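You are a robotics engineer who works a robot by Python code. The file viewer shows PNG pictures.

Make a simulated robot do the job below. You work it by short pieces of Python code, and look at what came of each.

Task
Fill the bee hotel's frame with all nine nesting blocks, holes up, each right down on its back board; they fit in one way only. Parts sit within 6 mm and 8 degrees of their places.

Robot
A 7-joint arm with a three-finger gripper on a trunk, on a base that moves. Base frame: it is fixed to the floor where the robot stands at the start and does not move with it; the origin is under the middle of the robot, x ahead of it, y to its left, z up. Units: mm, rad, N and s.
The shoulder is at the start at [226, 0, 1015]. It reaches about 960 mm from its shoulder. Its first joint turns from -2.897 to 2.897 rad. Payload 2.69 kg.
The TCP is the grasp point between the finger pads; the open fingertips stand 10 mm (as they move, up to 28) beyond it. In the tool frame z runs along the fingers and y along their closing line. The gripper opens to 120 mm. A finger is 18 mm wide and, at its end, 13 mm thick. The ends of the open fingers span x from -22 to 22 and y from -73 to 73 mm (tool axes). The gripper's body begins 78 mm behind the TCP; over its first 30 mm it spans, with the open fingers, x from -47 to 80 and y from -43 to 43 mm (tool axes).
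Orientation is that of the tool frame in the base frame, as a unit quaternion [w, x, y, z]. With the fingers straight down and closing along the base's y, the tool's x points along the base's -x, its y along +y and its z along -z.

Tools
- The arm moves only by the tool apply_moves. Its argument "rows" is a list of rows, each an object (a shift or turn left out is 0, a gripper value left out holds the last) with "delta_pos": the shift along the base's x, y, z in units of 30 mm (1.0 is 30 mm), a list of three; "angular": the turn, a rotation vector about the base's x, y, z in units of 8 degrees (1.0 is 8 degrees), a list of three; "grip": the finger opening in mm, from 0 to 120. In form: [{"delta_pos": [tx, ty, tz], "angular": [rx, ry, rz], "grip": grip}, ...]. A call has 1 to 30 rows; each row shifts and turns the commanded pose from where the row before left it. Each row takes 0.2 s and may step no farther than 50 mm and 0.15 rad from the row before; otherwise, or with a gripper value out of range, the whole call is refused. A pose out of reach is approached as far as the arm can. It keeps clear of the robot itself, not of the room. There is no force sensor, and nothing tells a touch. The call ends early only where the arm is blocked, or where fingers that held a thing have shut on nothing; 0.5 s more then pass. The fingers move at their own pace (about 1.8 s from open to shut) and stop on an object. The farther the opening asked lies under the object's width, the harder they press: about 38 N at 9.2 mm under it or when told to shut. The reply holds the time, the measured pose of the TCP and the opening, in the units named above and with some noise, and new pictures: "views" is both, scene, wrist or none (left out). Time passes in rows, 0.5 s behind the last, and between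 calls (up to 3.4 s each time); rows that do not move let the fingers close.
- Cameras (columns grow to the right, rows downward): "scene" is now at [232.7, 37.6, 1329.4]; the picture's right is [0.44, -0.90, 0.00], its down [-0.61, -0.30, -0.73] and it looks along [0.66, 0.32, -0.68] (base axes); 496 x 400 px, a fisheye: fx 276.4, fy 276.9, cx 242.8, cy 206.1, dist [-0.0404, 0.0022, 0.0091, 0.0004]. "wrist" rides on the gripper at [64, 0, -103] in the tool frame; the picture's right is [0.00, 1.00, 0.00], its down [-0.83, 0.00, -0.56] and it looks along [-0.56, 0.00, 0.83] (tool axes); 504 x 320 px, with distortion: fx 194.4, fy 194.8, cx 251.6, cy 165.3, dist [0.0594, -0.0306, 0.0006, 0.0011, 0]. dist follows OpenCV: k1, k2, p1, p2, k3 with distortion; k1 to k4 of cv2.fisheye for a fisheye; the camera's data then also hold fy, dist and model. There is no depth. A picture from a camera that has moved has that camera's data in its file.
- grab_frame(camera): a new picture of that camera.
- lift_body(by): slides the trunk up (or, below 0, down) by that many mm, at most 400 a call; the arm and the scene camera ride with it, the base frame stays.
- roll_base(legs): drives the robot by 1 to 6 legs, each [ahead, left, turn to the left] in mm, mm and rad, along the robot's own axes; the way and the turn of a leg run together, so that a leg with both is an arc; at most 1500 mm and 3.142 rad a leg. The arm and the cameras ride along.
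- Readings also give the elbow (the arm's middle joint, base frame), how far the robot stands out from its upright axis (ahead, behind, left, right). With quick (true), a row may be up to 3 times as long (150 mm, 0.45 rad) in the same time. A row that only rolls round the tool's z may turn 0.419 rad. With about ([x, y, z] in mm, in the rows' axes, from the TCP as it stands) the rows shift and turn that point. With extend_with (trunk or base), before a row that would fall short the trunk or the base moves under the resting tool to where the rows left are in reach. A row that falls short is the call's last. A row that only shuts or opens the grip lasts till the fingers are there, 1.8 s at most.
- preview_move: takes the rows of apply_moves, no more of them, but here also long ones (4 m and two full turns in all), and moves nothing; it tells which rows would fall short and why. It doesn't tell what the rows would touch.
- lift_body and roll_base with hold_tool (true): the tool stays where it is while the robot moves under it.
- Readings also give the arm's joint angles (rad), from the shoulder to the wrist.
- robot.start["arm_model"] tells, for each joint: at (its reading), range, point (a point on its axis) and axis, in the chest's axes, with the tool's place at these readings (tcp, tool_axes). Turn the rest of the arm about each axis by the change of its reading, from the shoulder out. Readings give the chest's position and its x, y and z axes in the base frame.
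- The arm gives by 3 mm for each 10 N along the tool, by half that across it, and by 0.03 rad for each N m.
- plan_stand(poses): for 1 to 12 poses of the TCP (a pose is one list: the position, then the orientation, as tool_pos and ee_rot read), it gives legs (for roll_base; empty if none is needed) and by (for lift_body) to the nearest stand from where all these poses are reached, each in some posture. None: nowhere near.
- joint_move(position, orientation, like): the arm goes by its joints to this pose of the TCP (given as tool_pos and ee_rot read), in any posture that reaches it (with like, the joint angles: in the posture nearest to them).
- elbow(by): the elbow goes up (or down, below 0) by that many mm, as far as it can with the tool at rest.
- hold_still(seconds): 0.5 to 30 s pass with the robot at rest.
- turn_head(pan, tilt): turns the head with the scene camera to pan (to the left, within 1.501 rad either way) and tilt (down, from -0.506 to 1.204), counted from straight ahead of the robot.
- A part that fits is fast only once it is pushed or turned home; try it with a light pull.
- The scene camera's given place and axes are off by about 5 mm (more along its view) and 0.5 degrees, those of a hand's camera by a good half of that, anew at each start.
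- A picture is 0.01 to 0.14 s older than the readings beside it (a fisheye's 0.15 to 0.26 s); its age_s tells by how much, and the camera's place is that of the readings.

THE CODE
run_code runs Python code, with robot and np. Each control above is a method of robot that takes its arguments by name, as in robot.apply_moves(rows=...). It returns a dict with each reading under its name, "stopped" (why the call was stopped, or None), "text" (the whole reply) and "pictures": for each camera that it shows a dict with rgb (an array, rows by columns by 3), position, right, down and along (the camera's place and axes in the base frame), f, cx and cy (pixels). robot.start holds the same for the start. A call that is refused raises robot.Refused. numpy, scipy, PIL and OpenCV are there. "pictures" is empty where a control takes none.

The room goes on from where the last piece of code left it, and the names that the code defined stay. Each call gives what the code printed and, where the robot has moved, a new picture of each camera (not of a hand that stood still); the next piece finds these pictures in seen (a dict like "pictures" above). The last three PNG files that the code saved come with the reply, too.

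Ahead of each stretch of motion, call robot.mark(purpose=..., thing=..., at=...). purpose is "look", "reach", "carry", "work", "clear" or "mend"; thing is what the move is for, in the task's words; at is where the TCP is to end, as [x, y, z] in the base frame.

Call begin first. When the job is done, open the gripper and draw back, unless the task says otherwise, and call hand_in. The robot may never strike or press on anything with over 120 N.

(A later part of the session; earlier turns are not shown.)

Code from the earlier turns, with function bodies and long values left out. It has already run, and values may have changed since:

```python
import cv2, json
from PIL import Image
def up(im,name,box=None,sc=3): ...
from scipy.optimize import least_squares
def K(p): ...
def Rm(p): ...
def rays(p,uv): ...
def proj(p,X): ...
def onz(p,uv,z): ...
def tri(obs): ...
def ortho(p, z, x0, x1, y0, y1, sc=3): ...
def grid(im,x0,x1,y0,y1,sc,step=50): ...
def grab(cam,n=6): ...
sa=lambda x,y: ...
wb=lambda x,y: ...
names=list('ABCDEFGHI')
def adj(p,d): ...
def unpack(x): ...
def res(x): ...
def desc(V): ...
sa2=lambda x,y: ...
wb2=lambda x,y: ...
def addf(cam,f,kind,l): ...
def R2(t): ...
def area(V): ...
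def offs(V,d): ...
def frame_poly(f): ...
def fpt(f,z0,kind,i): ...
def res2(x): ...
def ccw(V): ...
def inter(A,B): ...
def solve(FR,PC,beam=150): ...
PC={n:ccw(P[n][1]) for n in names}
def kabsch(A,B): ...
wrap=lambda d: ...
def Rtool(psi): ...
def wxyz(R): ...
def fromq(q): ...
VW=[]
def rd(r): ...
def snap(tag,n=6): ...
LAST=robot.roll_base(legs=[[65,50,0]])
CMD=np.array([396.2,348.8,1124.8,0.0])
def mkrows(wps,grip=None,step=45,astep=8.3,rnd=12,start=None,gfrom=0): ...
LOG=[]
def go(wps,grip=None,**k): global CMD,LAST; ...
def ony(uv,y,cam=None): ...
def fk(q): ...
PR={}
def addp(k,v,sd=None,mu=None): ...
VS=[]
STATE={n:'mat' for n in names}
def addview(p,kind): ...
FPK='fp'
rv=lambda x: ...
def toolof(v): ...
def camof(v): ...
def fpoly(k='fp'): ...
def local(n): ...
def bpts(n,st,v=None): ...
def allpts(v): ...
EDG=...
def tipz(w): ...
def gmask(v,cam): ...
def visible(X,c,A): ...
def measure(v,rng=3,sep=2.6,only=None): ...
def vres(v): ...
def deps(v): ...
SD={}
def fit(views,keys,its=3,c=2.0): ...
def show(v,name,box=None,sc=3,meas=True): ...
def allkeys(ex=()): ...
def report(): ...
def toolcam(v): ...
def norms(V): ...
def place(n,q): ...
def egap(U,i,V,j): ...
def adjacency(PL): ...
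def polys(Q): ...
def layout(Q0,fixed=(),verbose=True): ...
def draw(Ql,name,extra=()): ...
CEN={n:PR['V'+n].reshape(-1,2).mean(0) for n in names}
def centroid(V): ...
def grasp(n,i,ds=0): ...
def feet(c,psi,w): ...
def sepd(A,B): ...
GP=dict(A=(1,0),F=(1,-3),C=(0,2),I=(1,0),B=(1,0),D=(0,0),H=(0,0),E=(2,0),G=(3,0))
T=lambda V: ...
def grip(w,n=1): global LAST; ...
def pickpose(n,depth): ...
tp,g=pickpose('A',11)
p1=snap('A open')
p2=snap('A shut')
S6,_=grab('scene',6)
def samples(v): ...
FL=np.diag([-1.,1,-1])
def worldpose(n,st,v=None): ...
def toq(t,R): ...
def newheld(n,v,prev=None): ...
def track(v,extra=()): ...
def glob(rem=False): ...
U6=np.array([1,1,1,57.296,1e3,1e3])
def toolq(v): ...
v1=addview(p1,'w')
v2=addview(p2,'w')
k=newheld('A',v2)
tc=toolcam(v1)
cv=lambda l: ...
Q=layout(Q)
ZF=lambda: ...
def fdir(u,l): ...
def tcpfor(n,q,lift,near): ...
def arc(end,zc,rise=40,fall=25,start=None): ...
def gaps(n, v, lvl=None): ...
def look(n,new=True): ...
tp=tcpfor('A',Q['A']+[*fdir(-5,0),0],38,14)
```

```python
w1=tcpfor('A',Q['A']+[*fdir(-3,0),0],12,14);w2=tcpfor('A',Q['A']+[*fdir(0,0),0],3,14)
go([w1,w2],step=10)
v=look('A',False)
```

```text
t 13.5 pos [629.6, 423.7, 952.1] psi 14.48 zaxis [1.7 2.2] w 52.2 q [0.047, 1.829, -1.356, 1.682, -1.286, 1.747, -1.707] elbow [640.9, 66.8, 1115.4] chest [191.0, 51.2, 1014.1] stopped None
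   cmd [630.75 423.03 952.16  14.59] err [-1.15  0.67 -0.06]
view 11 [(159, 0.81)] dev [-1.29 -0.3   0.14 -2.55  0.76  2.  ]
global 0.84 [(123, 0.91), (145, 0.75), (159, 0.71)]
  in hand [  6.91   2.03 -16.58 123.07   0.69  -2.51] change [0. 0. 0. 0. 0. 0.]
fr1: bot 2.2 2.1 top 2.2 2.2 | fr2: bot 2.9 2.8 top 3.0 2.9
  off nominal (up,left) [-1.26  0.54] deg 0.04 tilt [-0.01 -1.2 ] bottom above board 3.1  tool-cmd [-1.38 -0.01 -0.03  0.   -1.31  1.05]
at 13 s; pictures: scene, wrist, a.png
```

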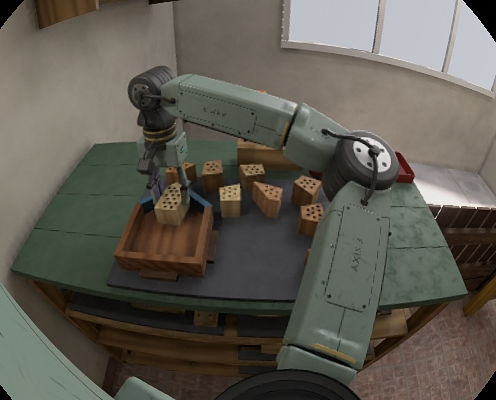

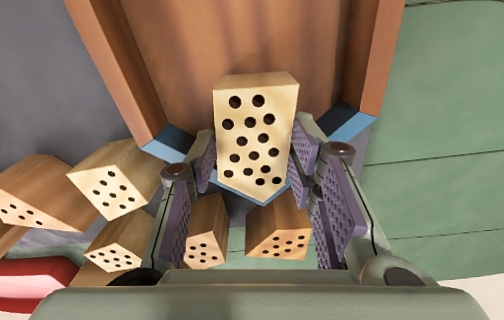

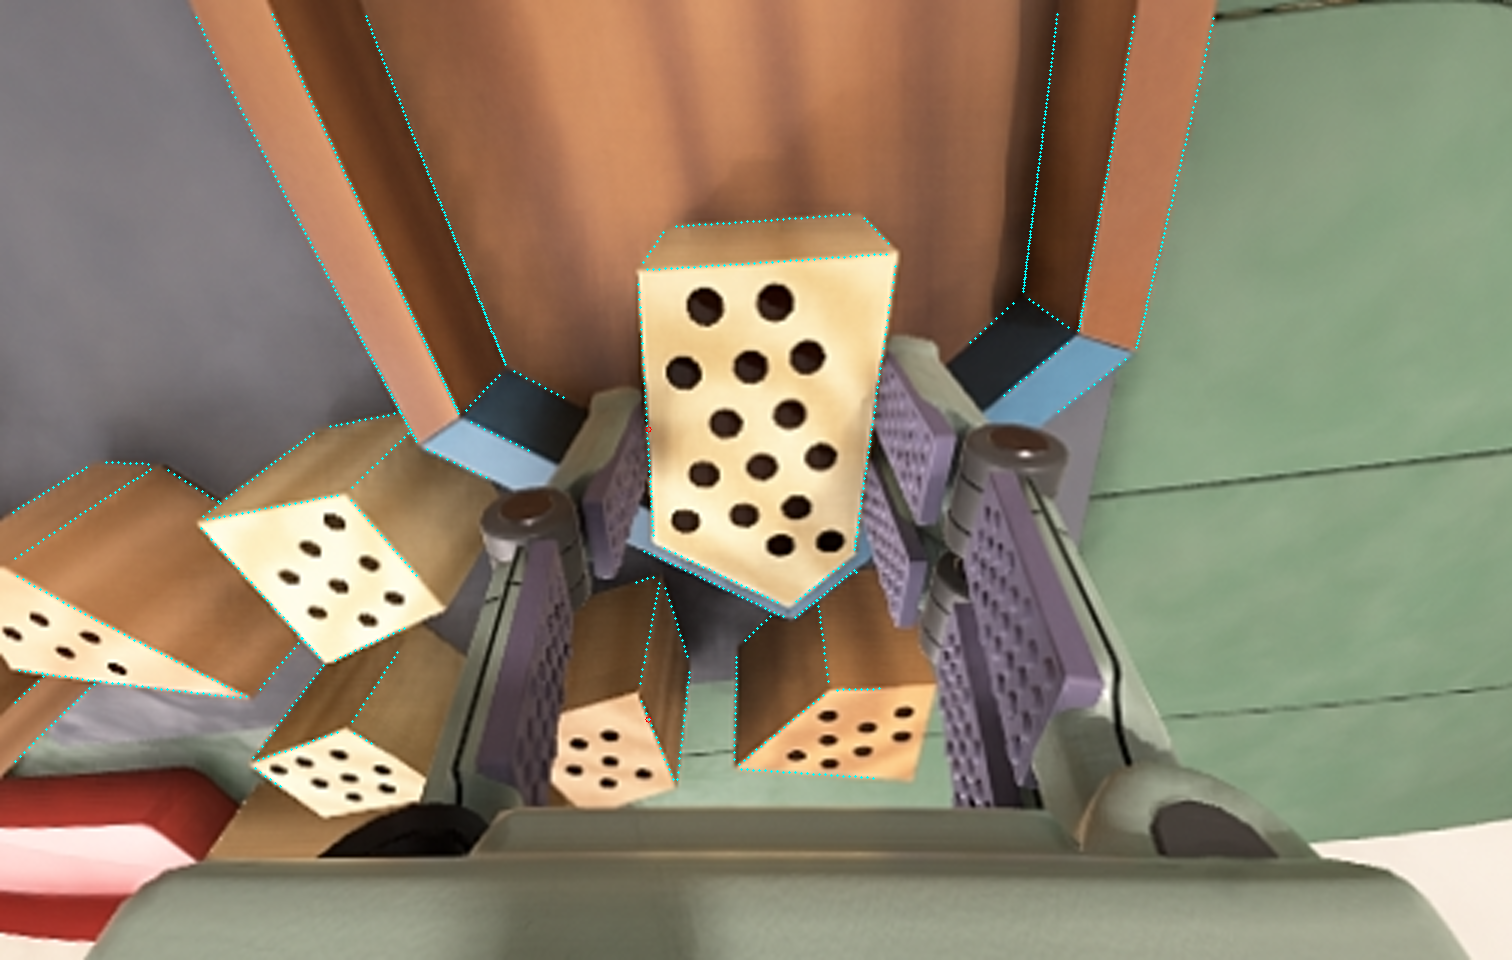

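```python
def ofs(v):
    d=toolq(v)[:4]-CMD;d[3]=wrap(d[3]);return d
def aim(n,du,dl,lift,O,dth=0,near=None): return tcpfor(n,Q[n]+[*fdir(du,dl),np.radians(dth)],lift,CMD[3] if near is None else near)-O
def placed(n):
    v=addview(snap(n+' placed'),'w');w=toq(*worldpose(n,STATE[n],v))
    k='u%s%d'%(n,v['id']);addp(k,np.r_[w[:2],ZF()+PR['h'+n][0],w[3],0,0],[3,3,3,.05,.02,.02]);v['st'][n]=k;track(v,[k]);gaps(n,v)
    q=PR.pop(k);k='p%s%d'%(n,v['id']);addp(k,q[[0,1,3]],[3,3,.05]);v['st'][n]=k;STATE[n]=k;track(v,[k]);glob();gaps(n,v);show(v,'a.png');return v
Q=layout(Q,verbose=False);O=ofs(v)
go([aim('A',.6,-.3,2,O),aim('A',.6,-.3,-.6,O)],step=2.6)
v=look('A',False)
robot.mark(purpose='clear',thing='nesting block (five-sided, for the gable)',at=[float(x) for x in CMD[:3]])
grip(62);v=placed('A')
```

```text
t 14.4 pos [631.8, 421.8, 951.5] psi 14.59 zaxis [-4.7  5.4] w 52.2 q [0.049, 1.826, -1.356, 1.679, -1.286, 1.745, -1.716] elbow [639.6, 71.4, 1114.1] chest [190.7, 51.0, 1014.3] stopped None
   cmd [633.24 423.1  948.44  14.65] err [-1.44 -1.3   3.06]
view 12 [(151, 0.71)] dev [-0.21  0.19  0.83 -3.38 -0.29  0.21]
global 0.82 [(145, 0.71), (159, 0.66), (151, 0.5)]
  in hand [  6.92   2.02 -16.66 123.11   2.98  -2.6 ] change [0. 0. 0. 0. 0. 0.]
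fr1: bot 1.0 0.9 top 1.2 1.1 | fr2: bot 0.7 0.5 top 0.4 0.3
  off nominal (up,left) [ 0.63 -0.65] deg 0.01 tilt [5.48 2.92] bottom above board 2.5  tool-cmd [-1.14 -0.34  3.01 -0.03  1.94  4.69]
t 15.2 pos [631.6, 423.7, 948.1] psi 14.59 zaxis [-4.7  5.4] w 62.6 q [0.052, 1.82, -1.358, 1.684, -1.29, 1.74, -1.712] elbow [639.6, 68.2, 1113.4] chest [191.0, 51.2, 1014.0] stopped None
   err [-1.64  0.6  -0.34]
view 13 [(150, 0.57)] dev [ 0.17 -0.68  0.4  -1.43  0.08  0.75]
fr1: bot 0.8 0.7 top 1.3 1.2 | fr2: bot 0.7 0.6 top 0.3 0.2
  off nominal (up,left) [ 0.65 -0.8 ] deg -0.05 tilt [14.05  4.1 ] bottom above board 2.4  tool-cmd [-1.21 -0.49 -0.14 -0.04  4.17  4.63]
view 13 [(155, 0.78)] dev [ 0.18 -0.69  0.39 -1.35 -0.02  0.7 ]
global 0.82 [(159, 0.66), (151, 0.56), (155, 0.72)]
fr1: bot 1.0 1.1 top 1.0 1.1 | fr2: bot -0.6 -0.5 top -0.6 -0.5
  off nominal (up,left) [ 1.07 -0.98] deg -0.39 tilt [-0.  0.] bottom above board 0.0  tool-cmd [-1.2  -0.34 -0.27 -0.05  4.42  4.86]
at 15 s; pictures: scene, wrist, a.png
```

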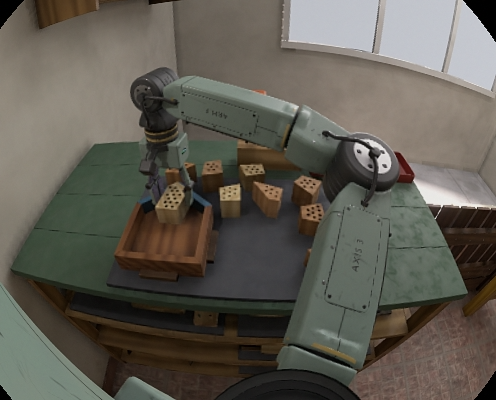

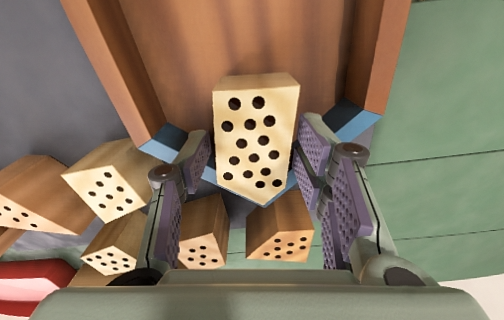

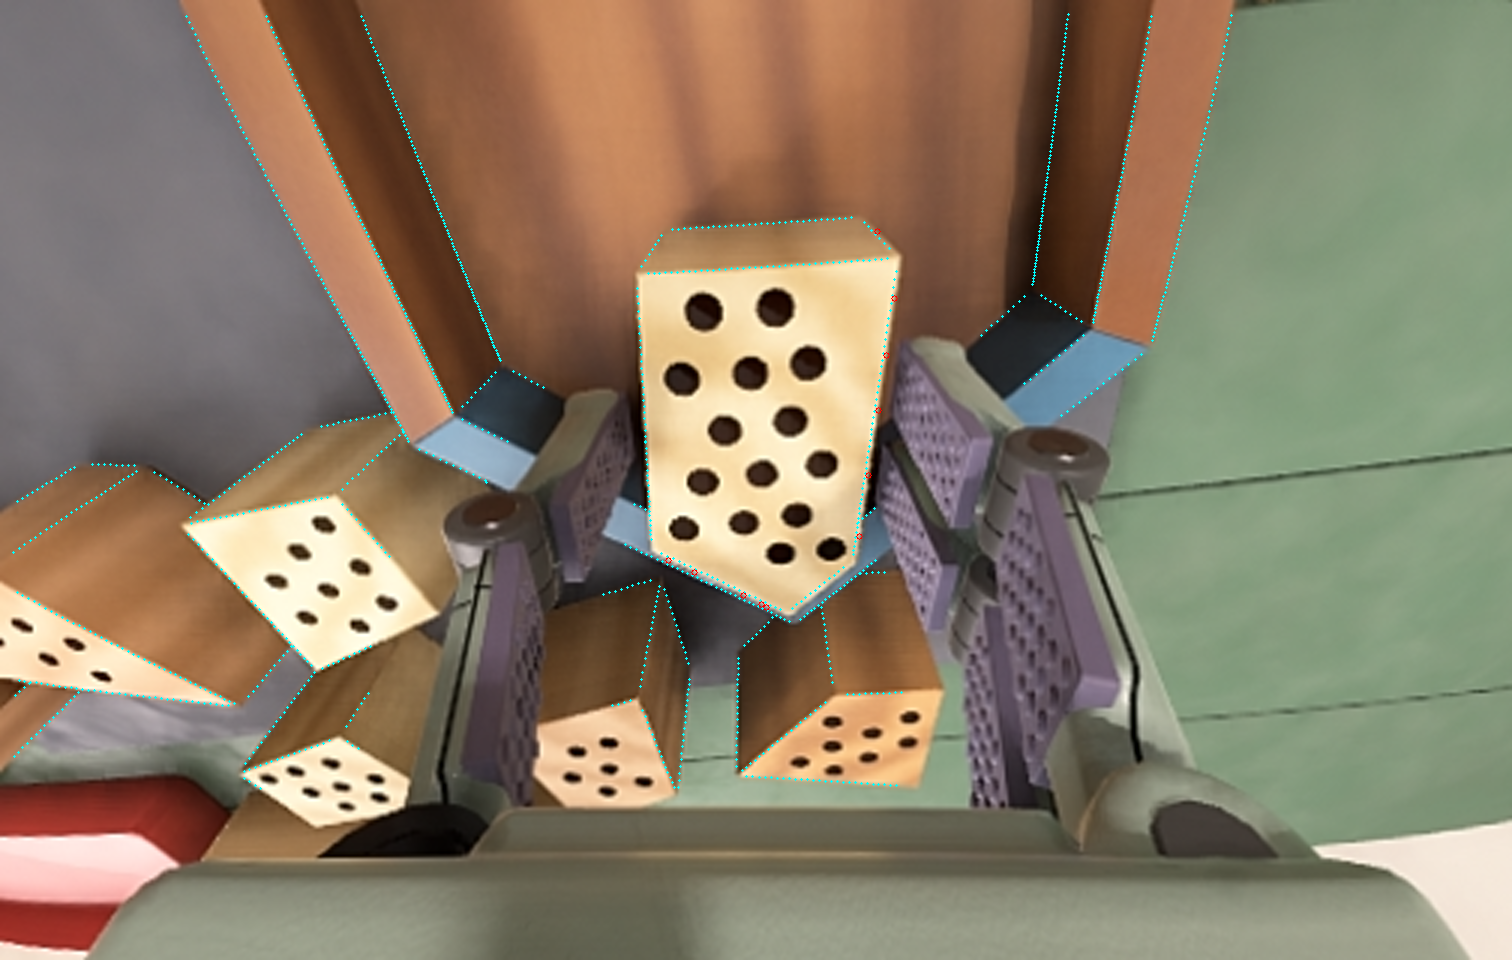

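```python
addp('ib',[11.3,0],[5,3]);PR['fs'][5]=13.8
def allpts(v):
    I,O=fpoly(v['fp']);z=PR['z0'][0];zt=z+PR['fs'][4];o=np.ones(5)
    return np.vstack([np.c_[I,o*zt],np.c_[O,o*zt],np.c_[offs(I,PR['ib'][1]),o*(z+PR['ib'][0])],np.c_[O,o*z]]+[bpts(n,v['st'][n],v) for n in names])
def deps(v):
    seen_={EDG[int(e)][2] for e in v['m'][:,9]}
    d={'z0','tp','fs','ib',v['fp'],'c%d'%v['id'],'m'+v['kind'],'i'+v['kind'],'b'+v['kind']}
    for n in seen_-{'fr'}: d|={'V'+n,'h'+n,v['st'][n]}
    return d
glob(True);glob(True);glob(True);report();print(PR['ib'],SD['ib']);gaps('A',v)
up(VW[-1]['rgb'],'a.png',(110,80,230,190),10);up(VW[3]['rgb'],'b.png',(100,0,370,90),6);up(VW[2]['rgb'],'c.png',(195,0,400,175),7)
```

```text
global 0.8 [(157, 0.56), (153, 0.6), (149, 0.56)]
global 0.8 [(158, 0.56), (153, 0.54), (149, 0.56)]
global 0.8 [(158, 0.56), (153, 0.55), (149, 0.56)]
z0 [874.18] +- [0.55]
fp [495.17 366.74  23.01] +- [0.2  0.19 0.07]
fs [151.43 135.96 201.66  14.01  44.74  13.61] +- [0.19 0.16 0.25 0.02 0.14 0.13]
mw [ 1.99 -2.24  1.47 -4.16 -2.78 -8.79] +- [0.21 0.19 0.38 0.52 0.97 1.33]
ms [-2.14  3.41  0.66 -2.87 10.11 -3.67] +- [0.68 0.88 1.78 2.58 3.14 1.09]
iw [-0.13  0.08 -0.56 -0.14 -1.19  0.45] +- [0.24 0.38 0.07 0.29 0.88 0.43]
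is [-0.68  1.03  0.53  0.48  0.54  0.22] +- [0.75 1.16 0.83 0.67 2.34 1.98]
bw [0.11] +- [0.01]
bs [0.14] +- [0.01]
tp [0.] +- [0.04]
A [46.79] [0.13] [626.72 225.79] [25.13 74.7  50.06 67.54 42.68] [ 98.28 139.72  85.69  96.45 119.86] 4170
B [53.07] [0.13] [706.4  318.58] [56.86 49.54 43.26 42.8 ] [89.97 73.77 99.9  96.35] 2273
C [56.72] [0.21] [733.26 484.99] [67.25 53.57 34.67 54.32] [ 60.16  83.46  86.39 129.99] 2511
D [57.21] [0.16] [770.02 402.74] [58.76 41.13 55.86 52.64] [ 89.91  84.33 107.77  77.99] 2640
E [51.35] [0.16] [813.69 310.58] [38.69 57.62 49.93 48.34] [95.08 96.09 73.36 95.48] 2310
F [55.15] [0.11] [747.16 237.12] [43.24 72.99 71.19 21.68] [ 93.83  93.75  40.26 132.16] 2147
G [59.47] [0.13] [812.83 168.57] [49.81 35.71 60.28 60.96] [ 84.61 106.41  99.6   69.38] 2573
H [47.29] [0.13] [734.43 132.1 ] [63.14 49.32 36.75 55.69] [ 71.08  80.   106.42 102.49] 2532
I [48.95] [0.16] [640.27  72.89] [39.21 59.26 52.39 67.66] [ 81.22 111.94  81.19  85.65] 2845
gap 1.2359822392072988 (array([135.96, 100.25, 100.25, 135.96, 151.43]), array([ 90.  , 130.95,  98.1 , 130.95,  90.  ]), 25563)
[11.31 -0.09] [0.23 0.1 ]
fr1: bot 1.1 1.2 top 1.1 1.2 | fr2: bot 0.3 0.2 top 0.3 0.2
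  off nominal (up,left) [ 0.66 -0.58] deg -0.12 tilt [-0.  0.] bottom above board 0.0  tool-cmd [-1.23 -0.35 -0.2  -0.05  4.26  4.78]
at 15 s; pictures: a.png, b.png, c.png
```

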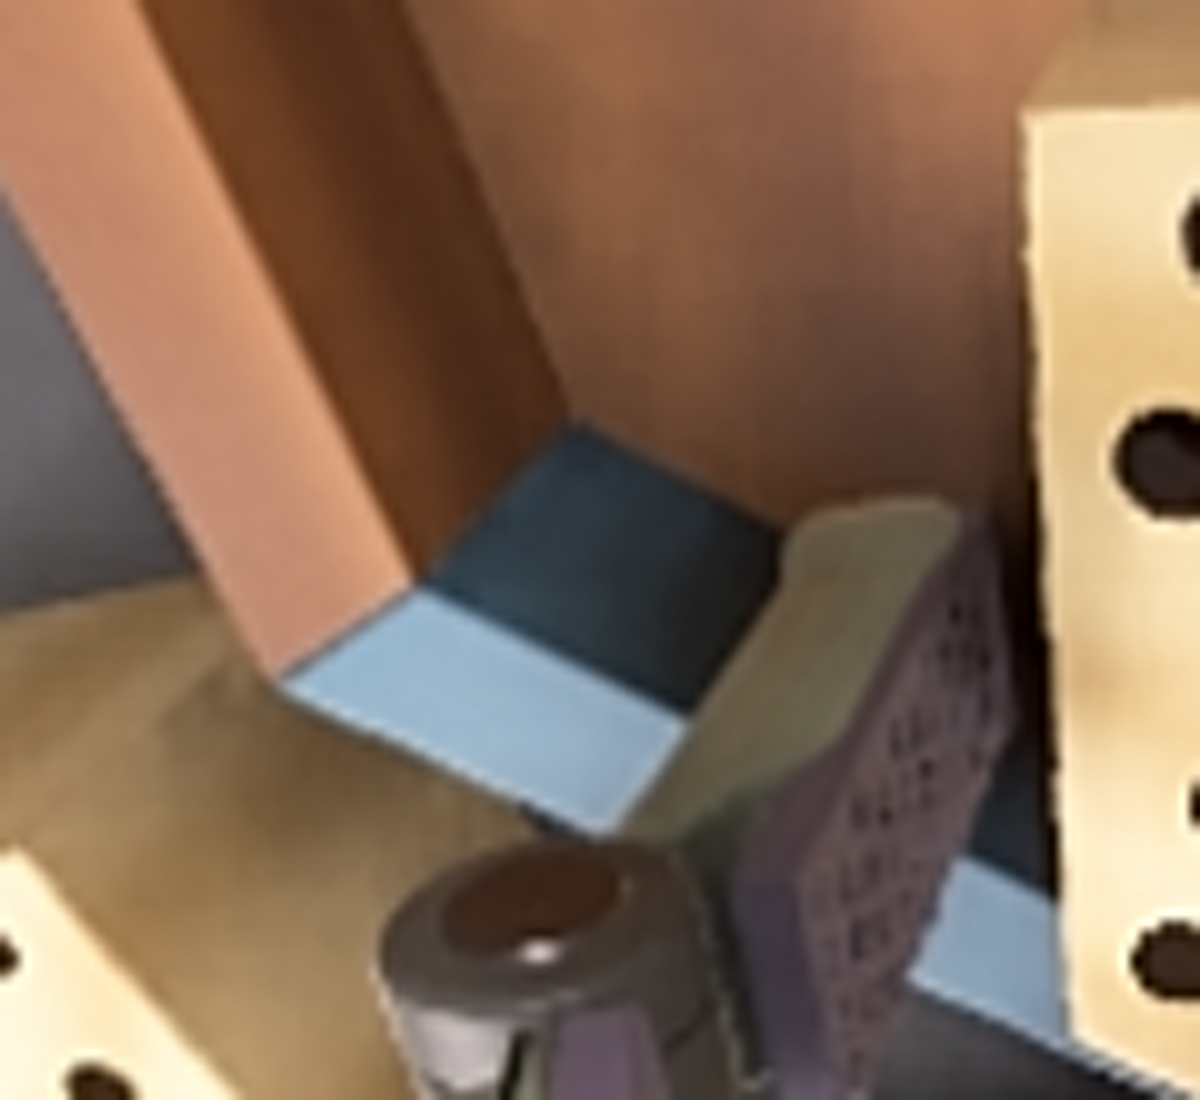

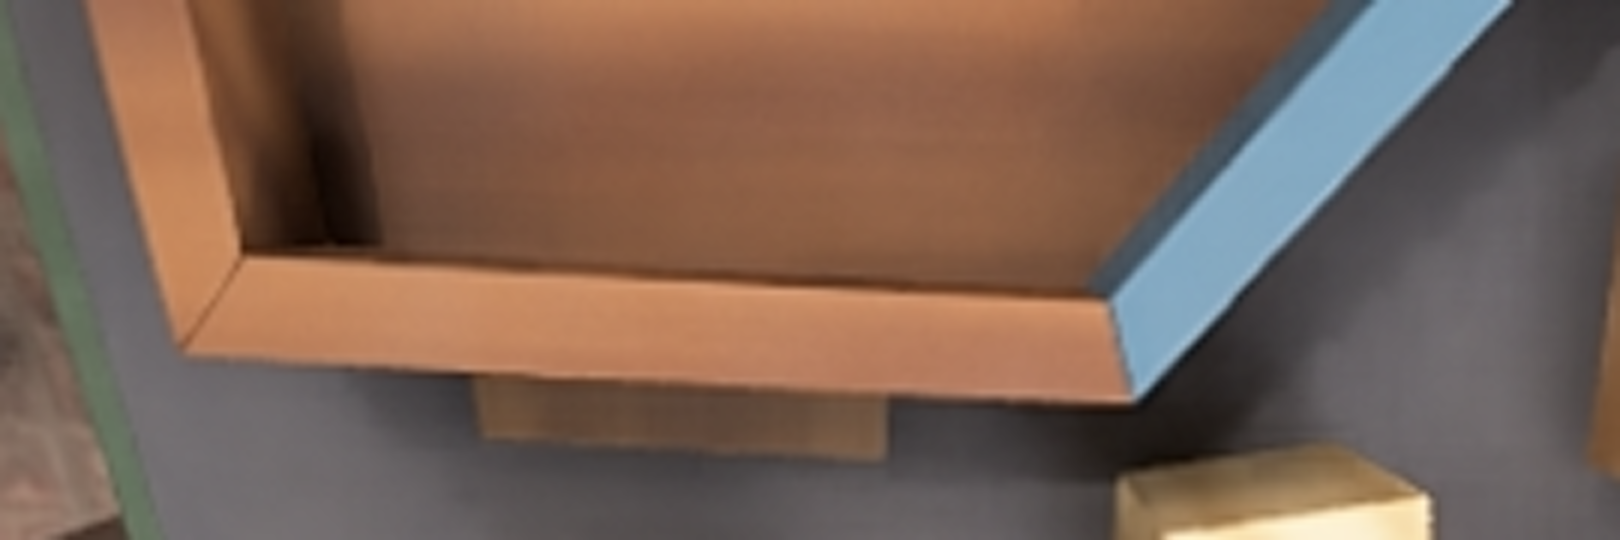

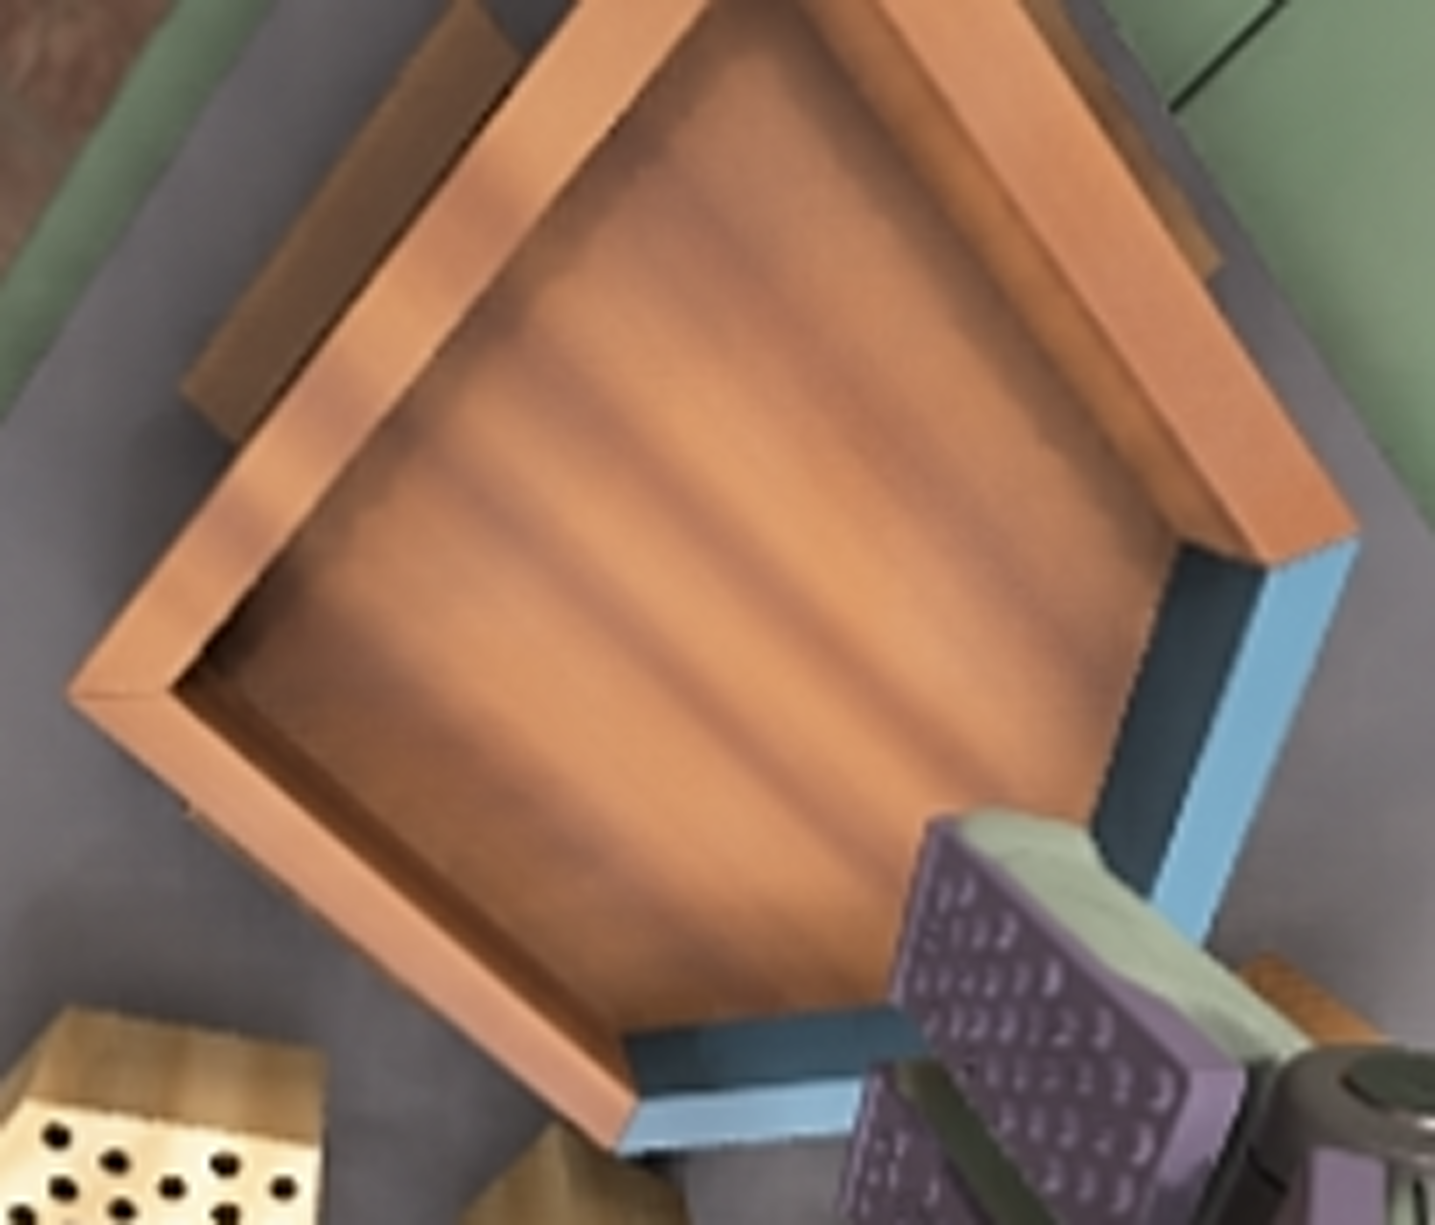

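```python
addp('ob',[0],5)
EDG.append((19,15,'fr','ob'))
def allpts(v):
    I,O=fpoly(v['fp']);z=PR['z0'][0];zt=z+PR['fs'][4];o=np.ones(5)
    return np.vstack([np.c_[I,o*zt],np.c_[O,o*zt],np.c_[offs(I,PR['ib'][1]),o*(z+PR['ib'][0])],np.c_[O,o*(z+PR['ob'][0])]]+[bpts(n,v['st'][n],v) for n in names])
def deps(v):
    seen_={EDG[int(e)][2] for e in v['m'][:,9]}
    d={'z0','tp','fs','ib','ob',v['fp'],'c%d'%v['id'],'m'+v['kind'],'i'+v['kind'],'b'+v['kind']}
    for n in seen_-{'fr'}: d|={'V'+n,'h'+n,v['st'][n]}
    return d
glob(True);glob(True);print(PR['ob'],SD['ob'])
def face(v,n,i,sc=8):
    X=bpts(n,v['st'][n],v);m=len(X)//2;a,b=X[m+i],X[m+(i+1)%m];u=(b-a)/np.linalg.norm(b-a);L=np.linalg.norm(b-a)
    S,Z=np.meshgrid(np.arange(-10,80,1/sc),np.arange(14,-8,-1/sc));Pn=a+S.reshape(-1,1)*u+Z.reshape(-1,1)*[0,0,1]
    c=camof(v);uv=proj(c,Pn).astype(np.float32);im=cv2.remap(c['rgb'],uv[:,0].reshape(S.shape),uv[:,1].reshape(S.shape),cv2.INTER_CUBIC)
    im=np.clip(im*1.5,0,255).astype(np.uint8);d=c['position']-a
    for x in(10,10+L): cv2.drawMarker(im,(int(x*sc),14*sc),(0,255,255),0,8)
    cv2.putText(im,'%s%d v%d %.0f'%(n,i,v['id'],np.degrees(np.arctan2(d@np.cross(u,[0,0,1]),d[2]))),(5,15),0,.5,(255,255,255));return im
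L_=[face(VS[0],'A',3),face(VS[0],'H',3),face(VS[0],'A',4),face(VS[1],'H',3),face(VS[6],'A',4),face(VS[5],'B',3),face(VS[3],'H',2),face(VS[3],'D',3),face(VS[9],'F',3),face(VS[9],'H',2)]
Image.fromarray(np.vstack([np.hstack(L_[i:i+2]) for i in range(0,10,2)])).save('a.png')
show(VS[6],'b.png',(105,220,230,290),10)
for i in(9,10,11,12): print(VS[i]['p']['fl'][69:77,250:270].mean(1)[:,1].round(),VS[i]['p']['fl'][83:90,250:270].mean(1)[:,1].round())
```

```text
global 0.81 [(158, 0.55), (153, 0.55), (149, 0.56)]
global 0.8 [(158, 0.55), (153, 0.55), (149, 0.56)]
[-2.71] [0.41]
[ 78.  76.  73.  77.  93. 103. 104. 104.] [130. 132. 136. 153. 197. 223. 223.]
[105. 104. 102. 116. 135. 140. 140. 141.] [140. 140. 141. 158. 197. 209. 213.]
[ 84.  83.  82.  91. 105. 115. 118. 119.] [135. 137. 138. 157. 197. 217. 222.]
[ 81.  80.  79.  87. 101. 108. 109. 111.] [125. 125. 128. 146. 187. 204. 208.]
at 15 s; pictures: a.png, b.png
```

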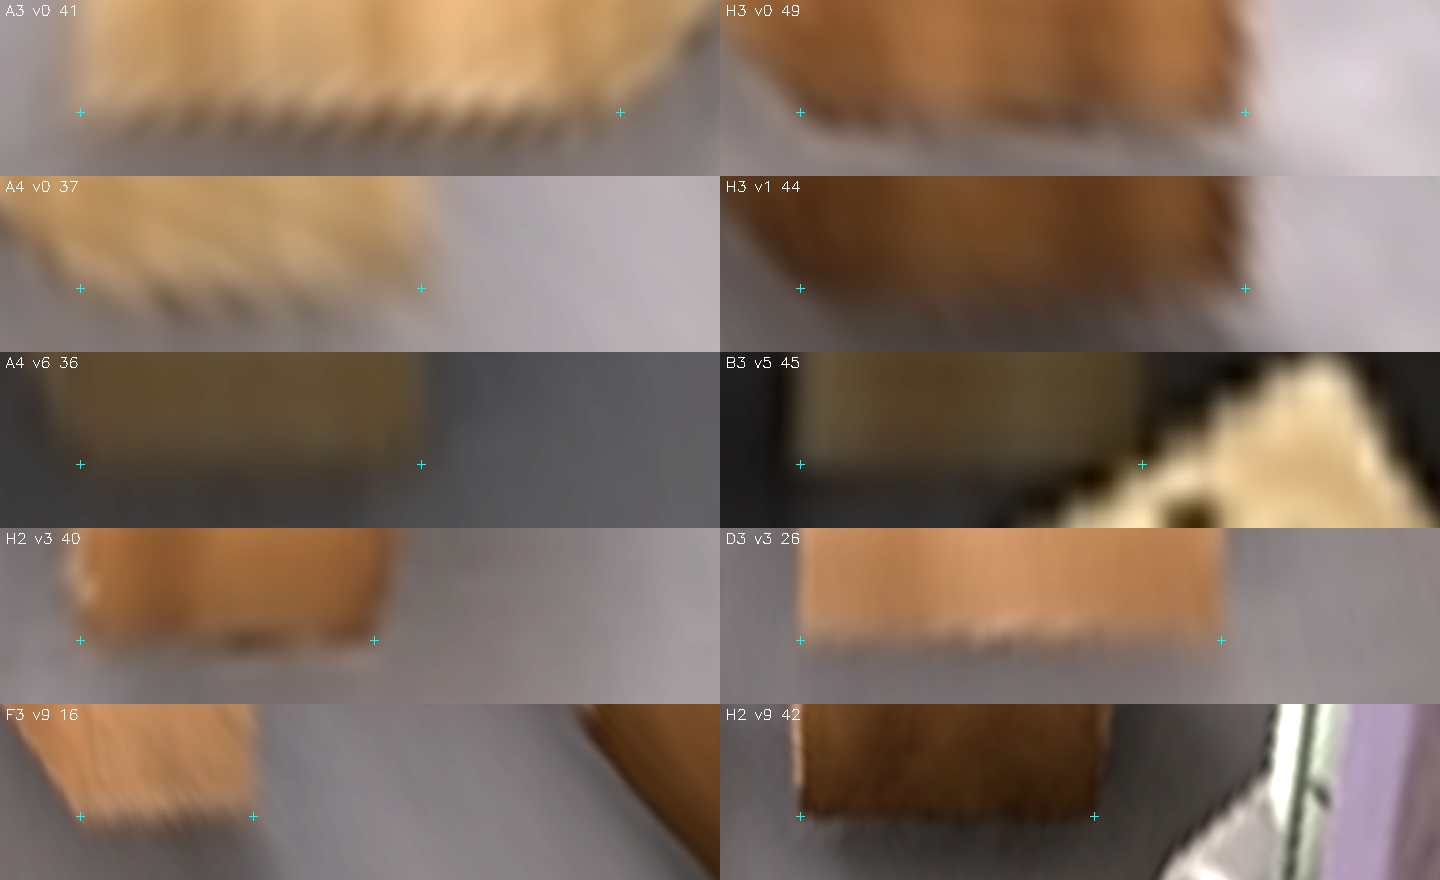

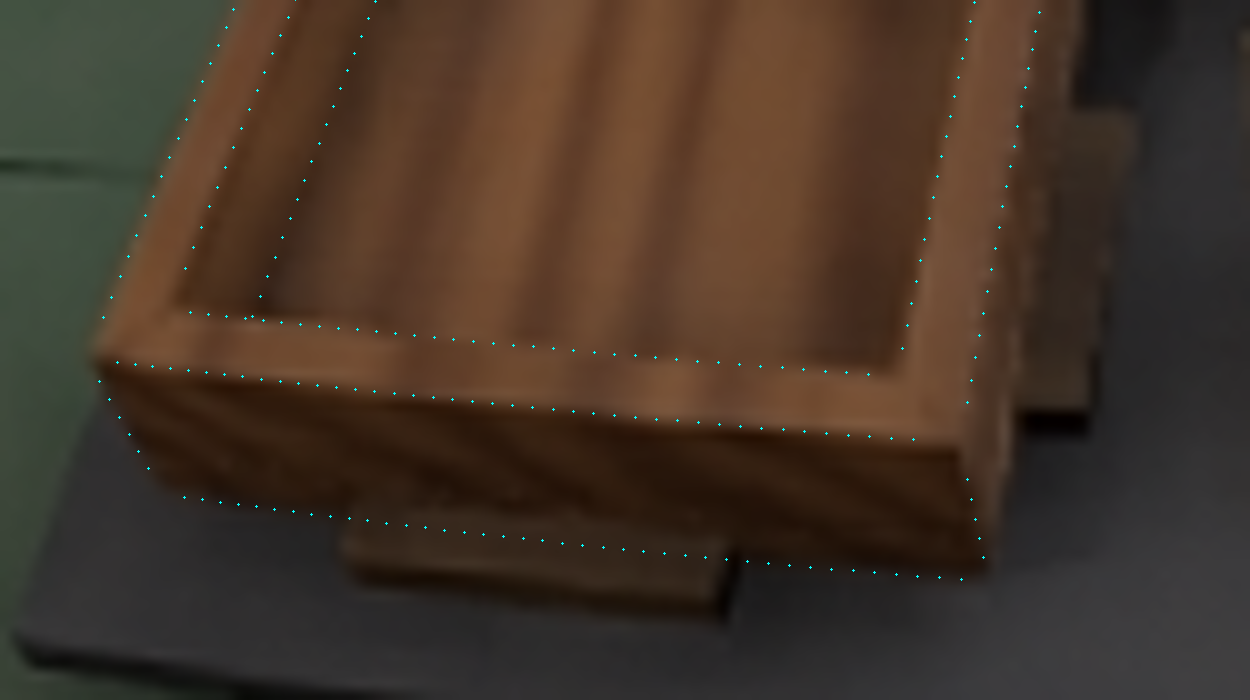

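```python
O0=np.array([-1.1,-.1,-.2,0])
TH=dict(F='nesting block (pointed, upper left)',C='nesting block (upper right)',I='nesting block (middle left)',B='nesting block (lower left)',D='nesting block (lower right)',H='nesting block (lower middle)',E='nesting block (middle right)',G='nesting block (centre)',A='nesting block (five-sided, for the gable)')
fl=lambda p:[round(float(x),1) for x in p[:3]]
def run(rows,end):
    global CMD,LAST
    pv=robot.preview_move(rows=rows)['text']
    if 'every row is in reach' not in pv: raise RuntimeError(pv)
    LAST=robot.apply_moves(rows=rows); CMD=np.array(end,float); rd(LAST); print('   cmd',CMD,'err',np.array(LAST['tool_pos'])-CMD[:3],'rows',len(rows))
    LOG.append((CMD.copy(),LAST))
    if LAST['stopped']: print(LAST['text']); raise RuntimeError('stopped')
def reachrows(tp,w,zc=992):
    a=CMD.copy();d=tp-a;wps=[a+[0,0,max(22,zc-12-a[2]),0]]
    for f,g,z in((.1,.14,zc),(.5,.55,zc+4),(.92,.93,zc-2),(1,1,tp[2]+26)):
        q=a+d*f;q[3]=a[3]+d[3]*g;q[2]=z;wps.append(q)
    r0,e=mkrows(wps[:1]);r1,e=mkrows(wps[1:],grip=w,start=e,step=40);r2,e=mkrows([tp+[0,0,5,0]],start=e,step=25);r3,e=mkrows([tp],start=e)
    return r0+r1+r2+r3,e
def pick(n,depth,psi=None):
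    tp,g=pickpose(n,depth);tp=tp-O0
    if psi is not None: tp[3]=psi+wrap(tp[3]-psi)
    print(n,tp,'W %.1f'%g['W'])
    robot.mark(purpose='reach',thing=TH[n],at=fl(tp))
    run(*reachrows(tp,g['W']+15))
    v=addview(snap(n+' open'),'w');track(v);e=ofs(v)-O0;print('  arrival error',e)
    if np.abs(e).max()>2.5: show(v,'a.png');raise RuntimeError('off')
    grip(g['W']-8)
    v=addview(snap(n+' shut'),'w');k=newheld(n,v);track(v,[k]);glob()
    print('  in hand',PR[k]*U6,'depth %.1f'%(tipz(g['W'])+PR[k][2]),'moved',(toq(*worldpose(n,k,v))-toq(*worldpose(n,'mat')))*U6);show(v,'a.png');return v
GP['F']=(1,-1.5)
v=pick('F',9)
```

```text
F [747.46 238.49 948.31 -85.67] W 46.0
t 18.7 pos [747.3, 237.7, 948.7] psi -85.70 zaxis [-0.1  2.8] w 62.6 q [0.534, 1.939, -1.443, 1.726, -1.185, 1.63, -0.417] elbow [597.4, -90.6, 1148.3] chest [191.0, 51.2, 1014.1] stopped None
   cmd [747.46 238.49 948.31 -85.67] err [-0.16 -0.79  0.39] rows 16
view 14 [(107, 1.62)] dev [-0.2  -0.14  1.73 -1.28  1.73  0.22]
  arrival error [ 0.58  0.25  1.65 -0.07]
t 19.9 pos [747.3, 237.6, 948.8] psi -85.70 zaxis [-0.1  2.8] w 46.4 q [0.534, 1.939, -1.442, 1.726, -1.185, 1.63, -0.417] elbow [597.4, -90.6, 1148.3] chest [191.0, 51.2, 1014.1] stopped None
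   err [-0.16 -0.89  0.49]
view 15 [(98, 1.23)] dev [-0.25 -0.39  1.28 -1.36  0.77 -0.  ]
global 0.82 [(149, 0.63), (107, 1.16), (98, 0.9)]
  in hand [  1.94   0.4  -20.41  85.85  -4.16   1.91] depth 7.4 moved [ 0.48 -0.1  -0.1   0.07  5.2   3.95]
at 20 s; pictures: scene, wrist, a.png
```

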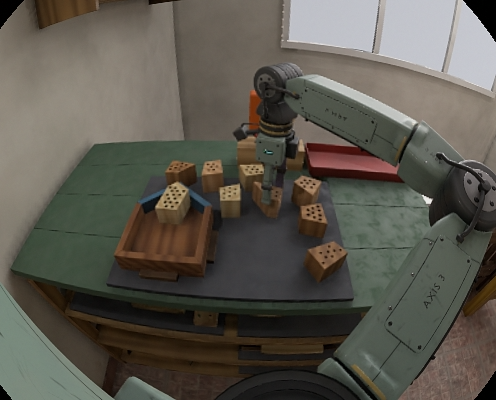

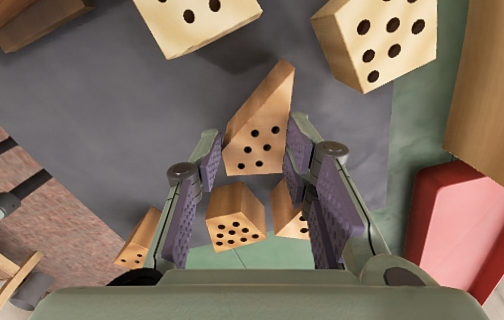

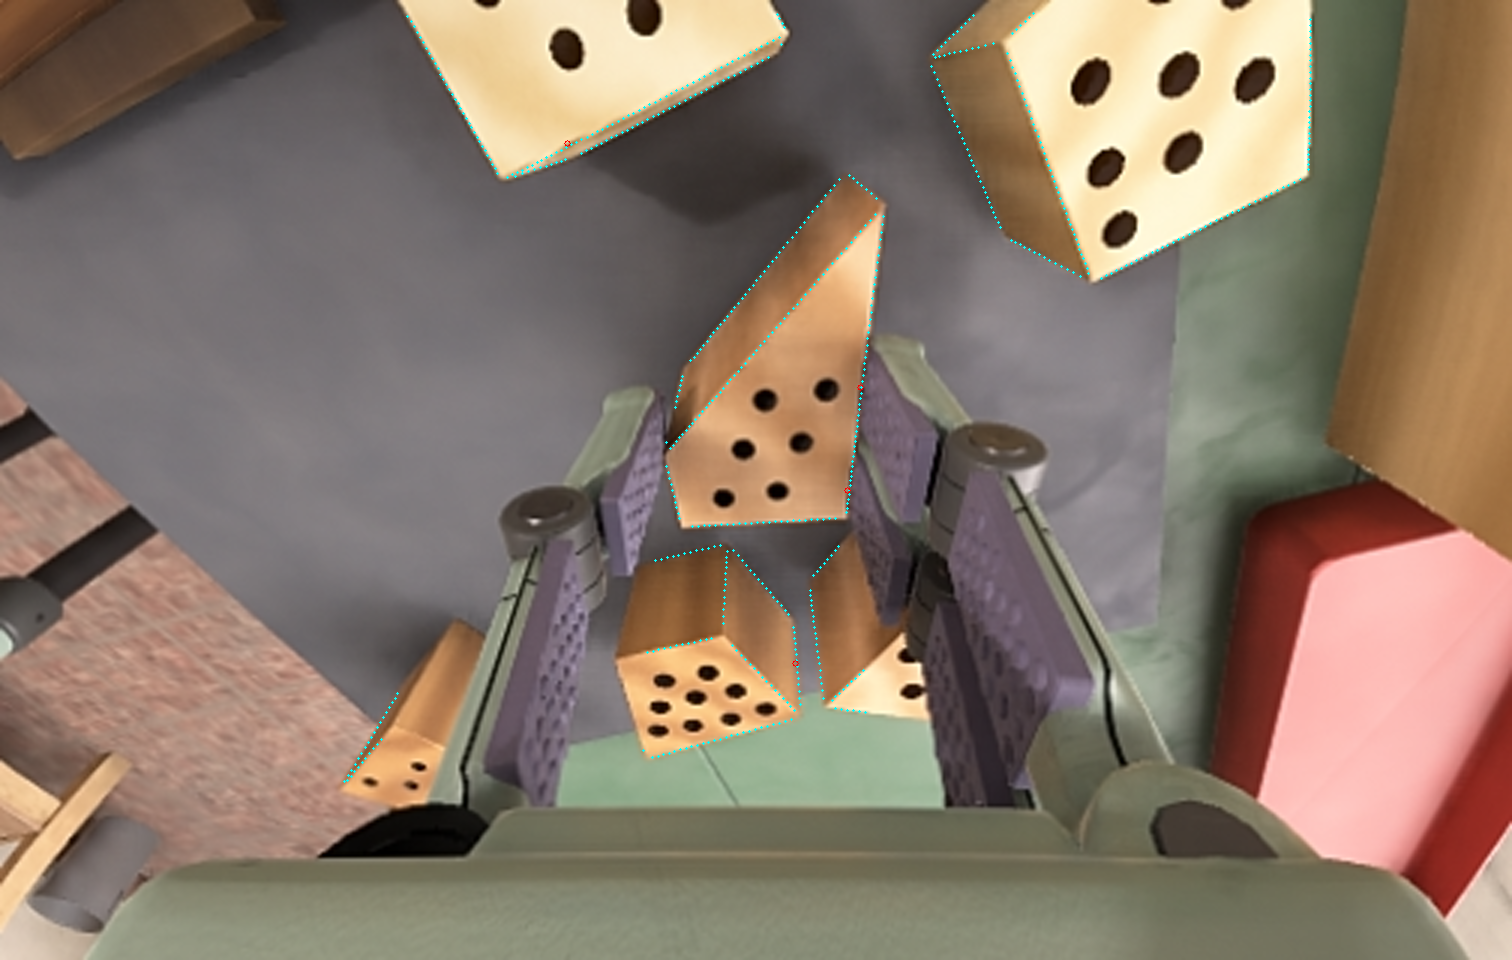

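```python
def target(n,g0=.8,want={}):
    PL={'fr':fpoly(FPK)[0][::-1]}
    for k in names:
        if k!=n and STATE[k][0]=='p': PL[k]=place(k,PR[STATE[k]])
    L=[]
    for a,i,b,j in adjacency(polys(Q)):
        if a==n: a,i,b,j=b,j,a,i
        if b==n and a in PL: L.append((a,i,j))
    f=lambda q:np.r_[np.ravel([np.array(egap(PL[a],i,place(n,q),j)[:2])-want.get(a+str(i),g0) for a,i,j in L]),(q-Q[n])*[.3,.3,15]]
    q=least_squares(f,Q[n]).x
    print('target',n,R2(-PR[FPK][2])@(q-Q[n])[:2],'%.2f deg'%np.degrees(q[2]-Q[n][2]),'; '.join('%s%d %.1f %.1f'%(a,i,*egap(PL[a],i,place(n,q),j)[:2]) for a,i,j in L),{k:round(float(sepd(PL[k],place(n,q))),1) for k in PL if k!='fr' and sepd(PL[k],place(n,q))<5})
    return q
def carry(n,q,lift,near,zb=952):
    tp=tcpfor(n,q,lift,near)-O0;zc=max(zb+PR['h'+n][0]-PR[STATE[n]][2],tp[2]+6)
    robot.mark(purpose='carry',thing=TH[n],at=fl(tcpfor(n,q,0,near)))
    run(*mkrows(arc(tp,zc,fall=10),step=35));return look(n)
Q=layout(Q);qt=target('F')
v=carry('F',qt,53,-165)
```

```text
gap [1.18 0.  ] rms 0.18900543661495636
fr1-A0 1.1 1.2; fr2-A4 1.3 1.1; fr0-B3 1.3 1.1; fr4-B0 1.2 1.0; fr2-C3 1.1 0.7; fr3-C2 1.2 1.6; fr3-D0 1.2 1.2; fr4-D3 1.0 1.2; fr3-E0 1.2 1.2; fr0-F3 1.0 1.4; fr1-F2 1.3 1.3; fr4-H2 1.2 1.3; fr0-I3 0.8 1.6; A3-C0 1.3 1.2; A1-F1 1.3 1.3; A2-G1 1.1 1.1; A2-I2 1.2 1.3; B2-G3 0.9 1.0; B1-H1 1.2 1.2; B2-I0 1.8 0.8; C1-E1 0.9 1.1; D1-E3 1.2 1.0; D2-H3 1.0 1.3; E2-G0 1.2 1.1; E3-H0 1.1 1.0; F0-I2 1.2 1.3; G3-H0 1.4 1.3; G2-I1 1.4 0.9
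target F [ 0.81 -0.33] -0.33 deg fr0 1.2 1.7; fr1 0.8 1.2; A1 1.4 1.7 {'A': 1.4}
t 22.7 pos [604.0, 466.5, 1015.5] psi -166.22 zaxis [0. 0.] w 46.4 q [-0.084, 2.033, -1.422, 1.515, -1.112, 1.728, 1.431] elbow [608.2, 113.0, 1183.6] chest [191.0, 51.2, 1014.0] stopped None
   cmd [ 603.09  467.2  1016.11 -166.16] err [ 0.91 -0.7  -0.61] rows 11
view 16 [(124, 1.18)] dev [-0.04 -0.36 -0.3  -2.91  2.68  2.38]
global 0.83 [(107, 1.21), (98, 0.91), (124, 0.92)]
  in hand [  1.63   0.26 -20.04  85.76   1.19   3.46] change [-0.32 -0.11  0.39 -0.1   5.94  2.52]
fr0: bot 1.6 2.1 top 1.5 1.9 | fr1: bot -0.1 0.2 top -0.1 0.3 | A1: bot 1.3 1.7 top 1.4 1.8
  off nominal (up,left) [ 2.51 -0.4 ] deg -0.33 tilt [-0.91 -3.45] bottom above board 53.3  tool-cmd [ 0.23  0.3  -0.1   0.09 -0.59  0.2 ]
at 23 s; pictures: scene, wrist, a.png
```

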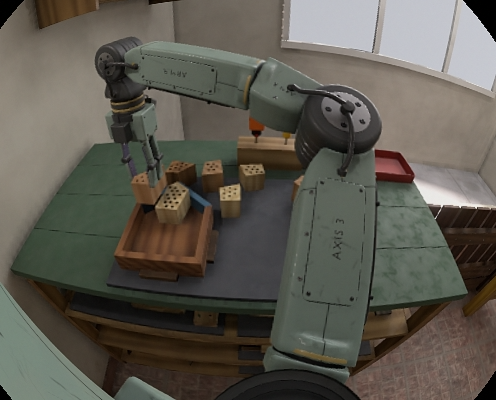

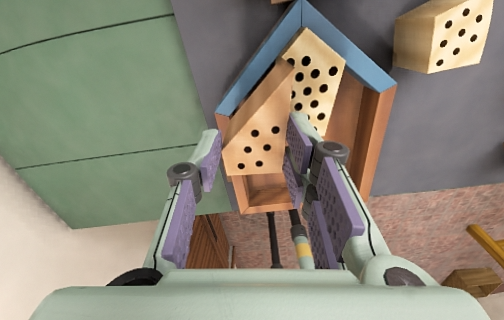

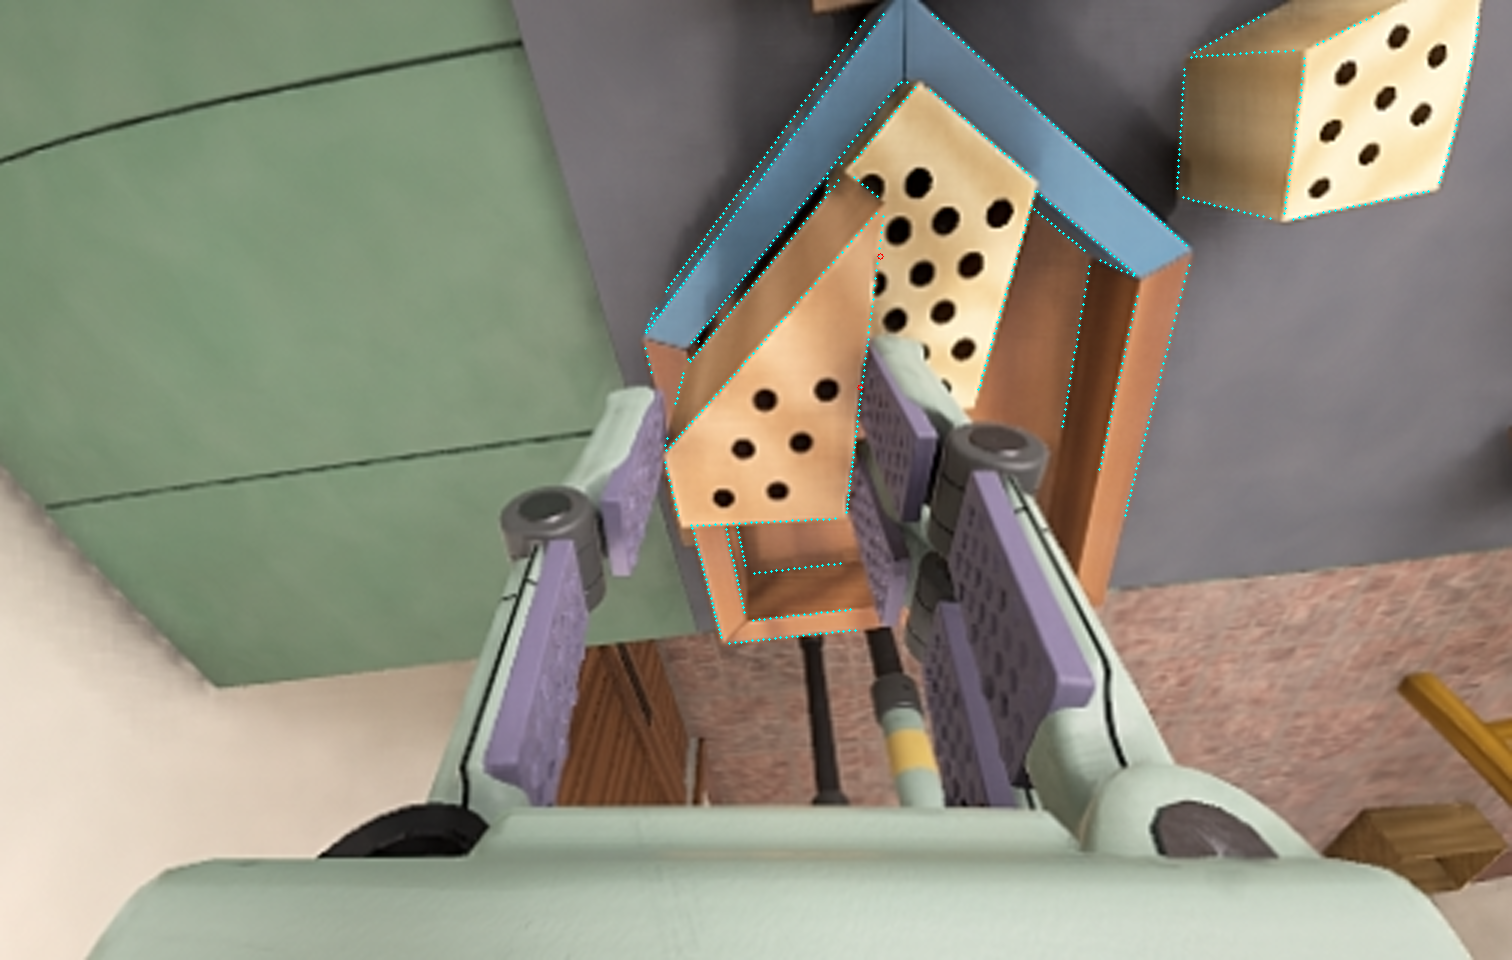

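```python
def at(n,q,lift,O,du=0,dl=0): return tcpfor(n,q+[*fdir(du,dl),0],lift,CMD[3])-O
O=ofs(v);Om=(O+O0)/2
r0,e=mkrows([at('F',qt,48,O,-1)]);r1,e=mkrows([at('F',qt,6,Om,-.7)],start=e,step=11)
run(r0+r1,e);v=look('F')
```

```text
t 24.0 pos [600.6, 465.6, 968.3] psi -166.11 zaxis [2.  0.2] w 46.4 q [-0.065, 1.981, -1.471, 1.602, -1.157, 1.651, 1.463] elbow [617.6, 105.7, 1161.0] chest [191.1, 51.3, 1014.0] stopped None
   cmd [ 601.52  466.52  968.89 -166.11] err [-0.92 -0.92 -0.59] rows 5
view 17 [(124, 1.06)] dev [ 1.1  -0.45  0.66 -3.12 -0.77 -0.86]
global 0.84 [(98, 0.87), (124, 0.92), (124, 0.99)]
  in hand [  1.74   0.41 -20.64  85.4  -19.91 -25.87] change [  0.08   0.16  -0.63  -0.34 -20.83 -29.39]
fr0: bot 1.0 1.7 top 2.2 2.8 | fr1: bot 1.7 2.7 top 1.7 2.6 | A1: bot 1.0 1.9 top 0.0 1.0
  off nominal (up,left) [ 0.5  -0.79] deg -0.78 tilt [11.36 26.4 ] bottom above board 5.1  tool-cmd [ 0.1   0.02 -0.35 -0.06 -1.79 -3.48]
at 24 s; pictures: scene, wrist, a.png
```

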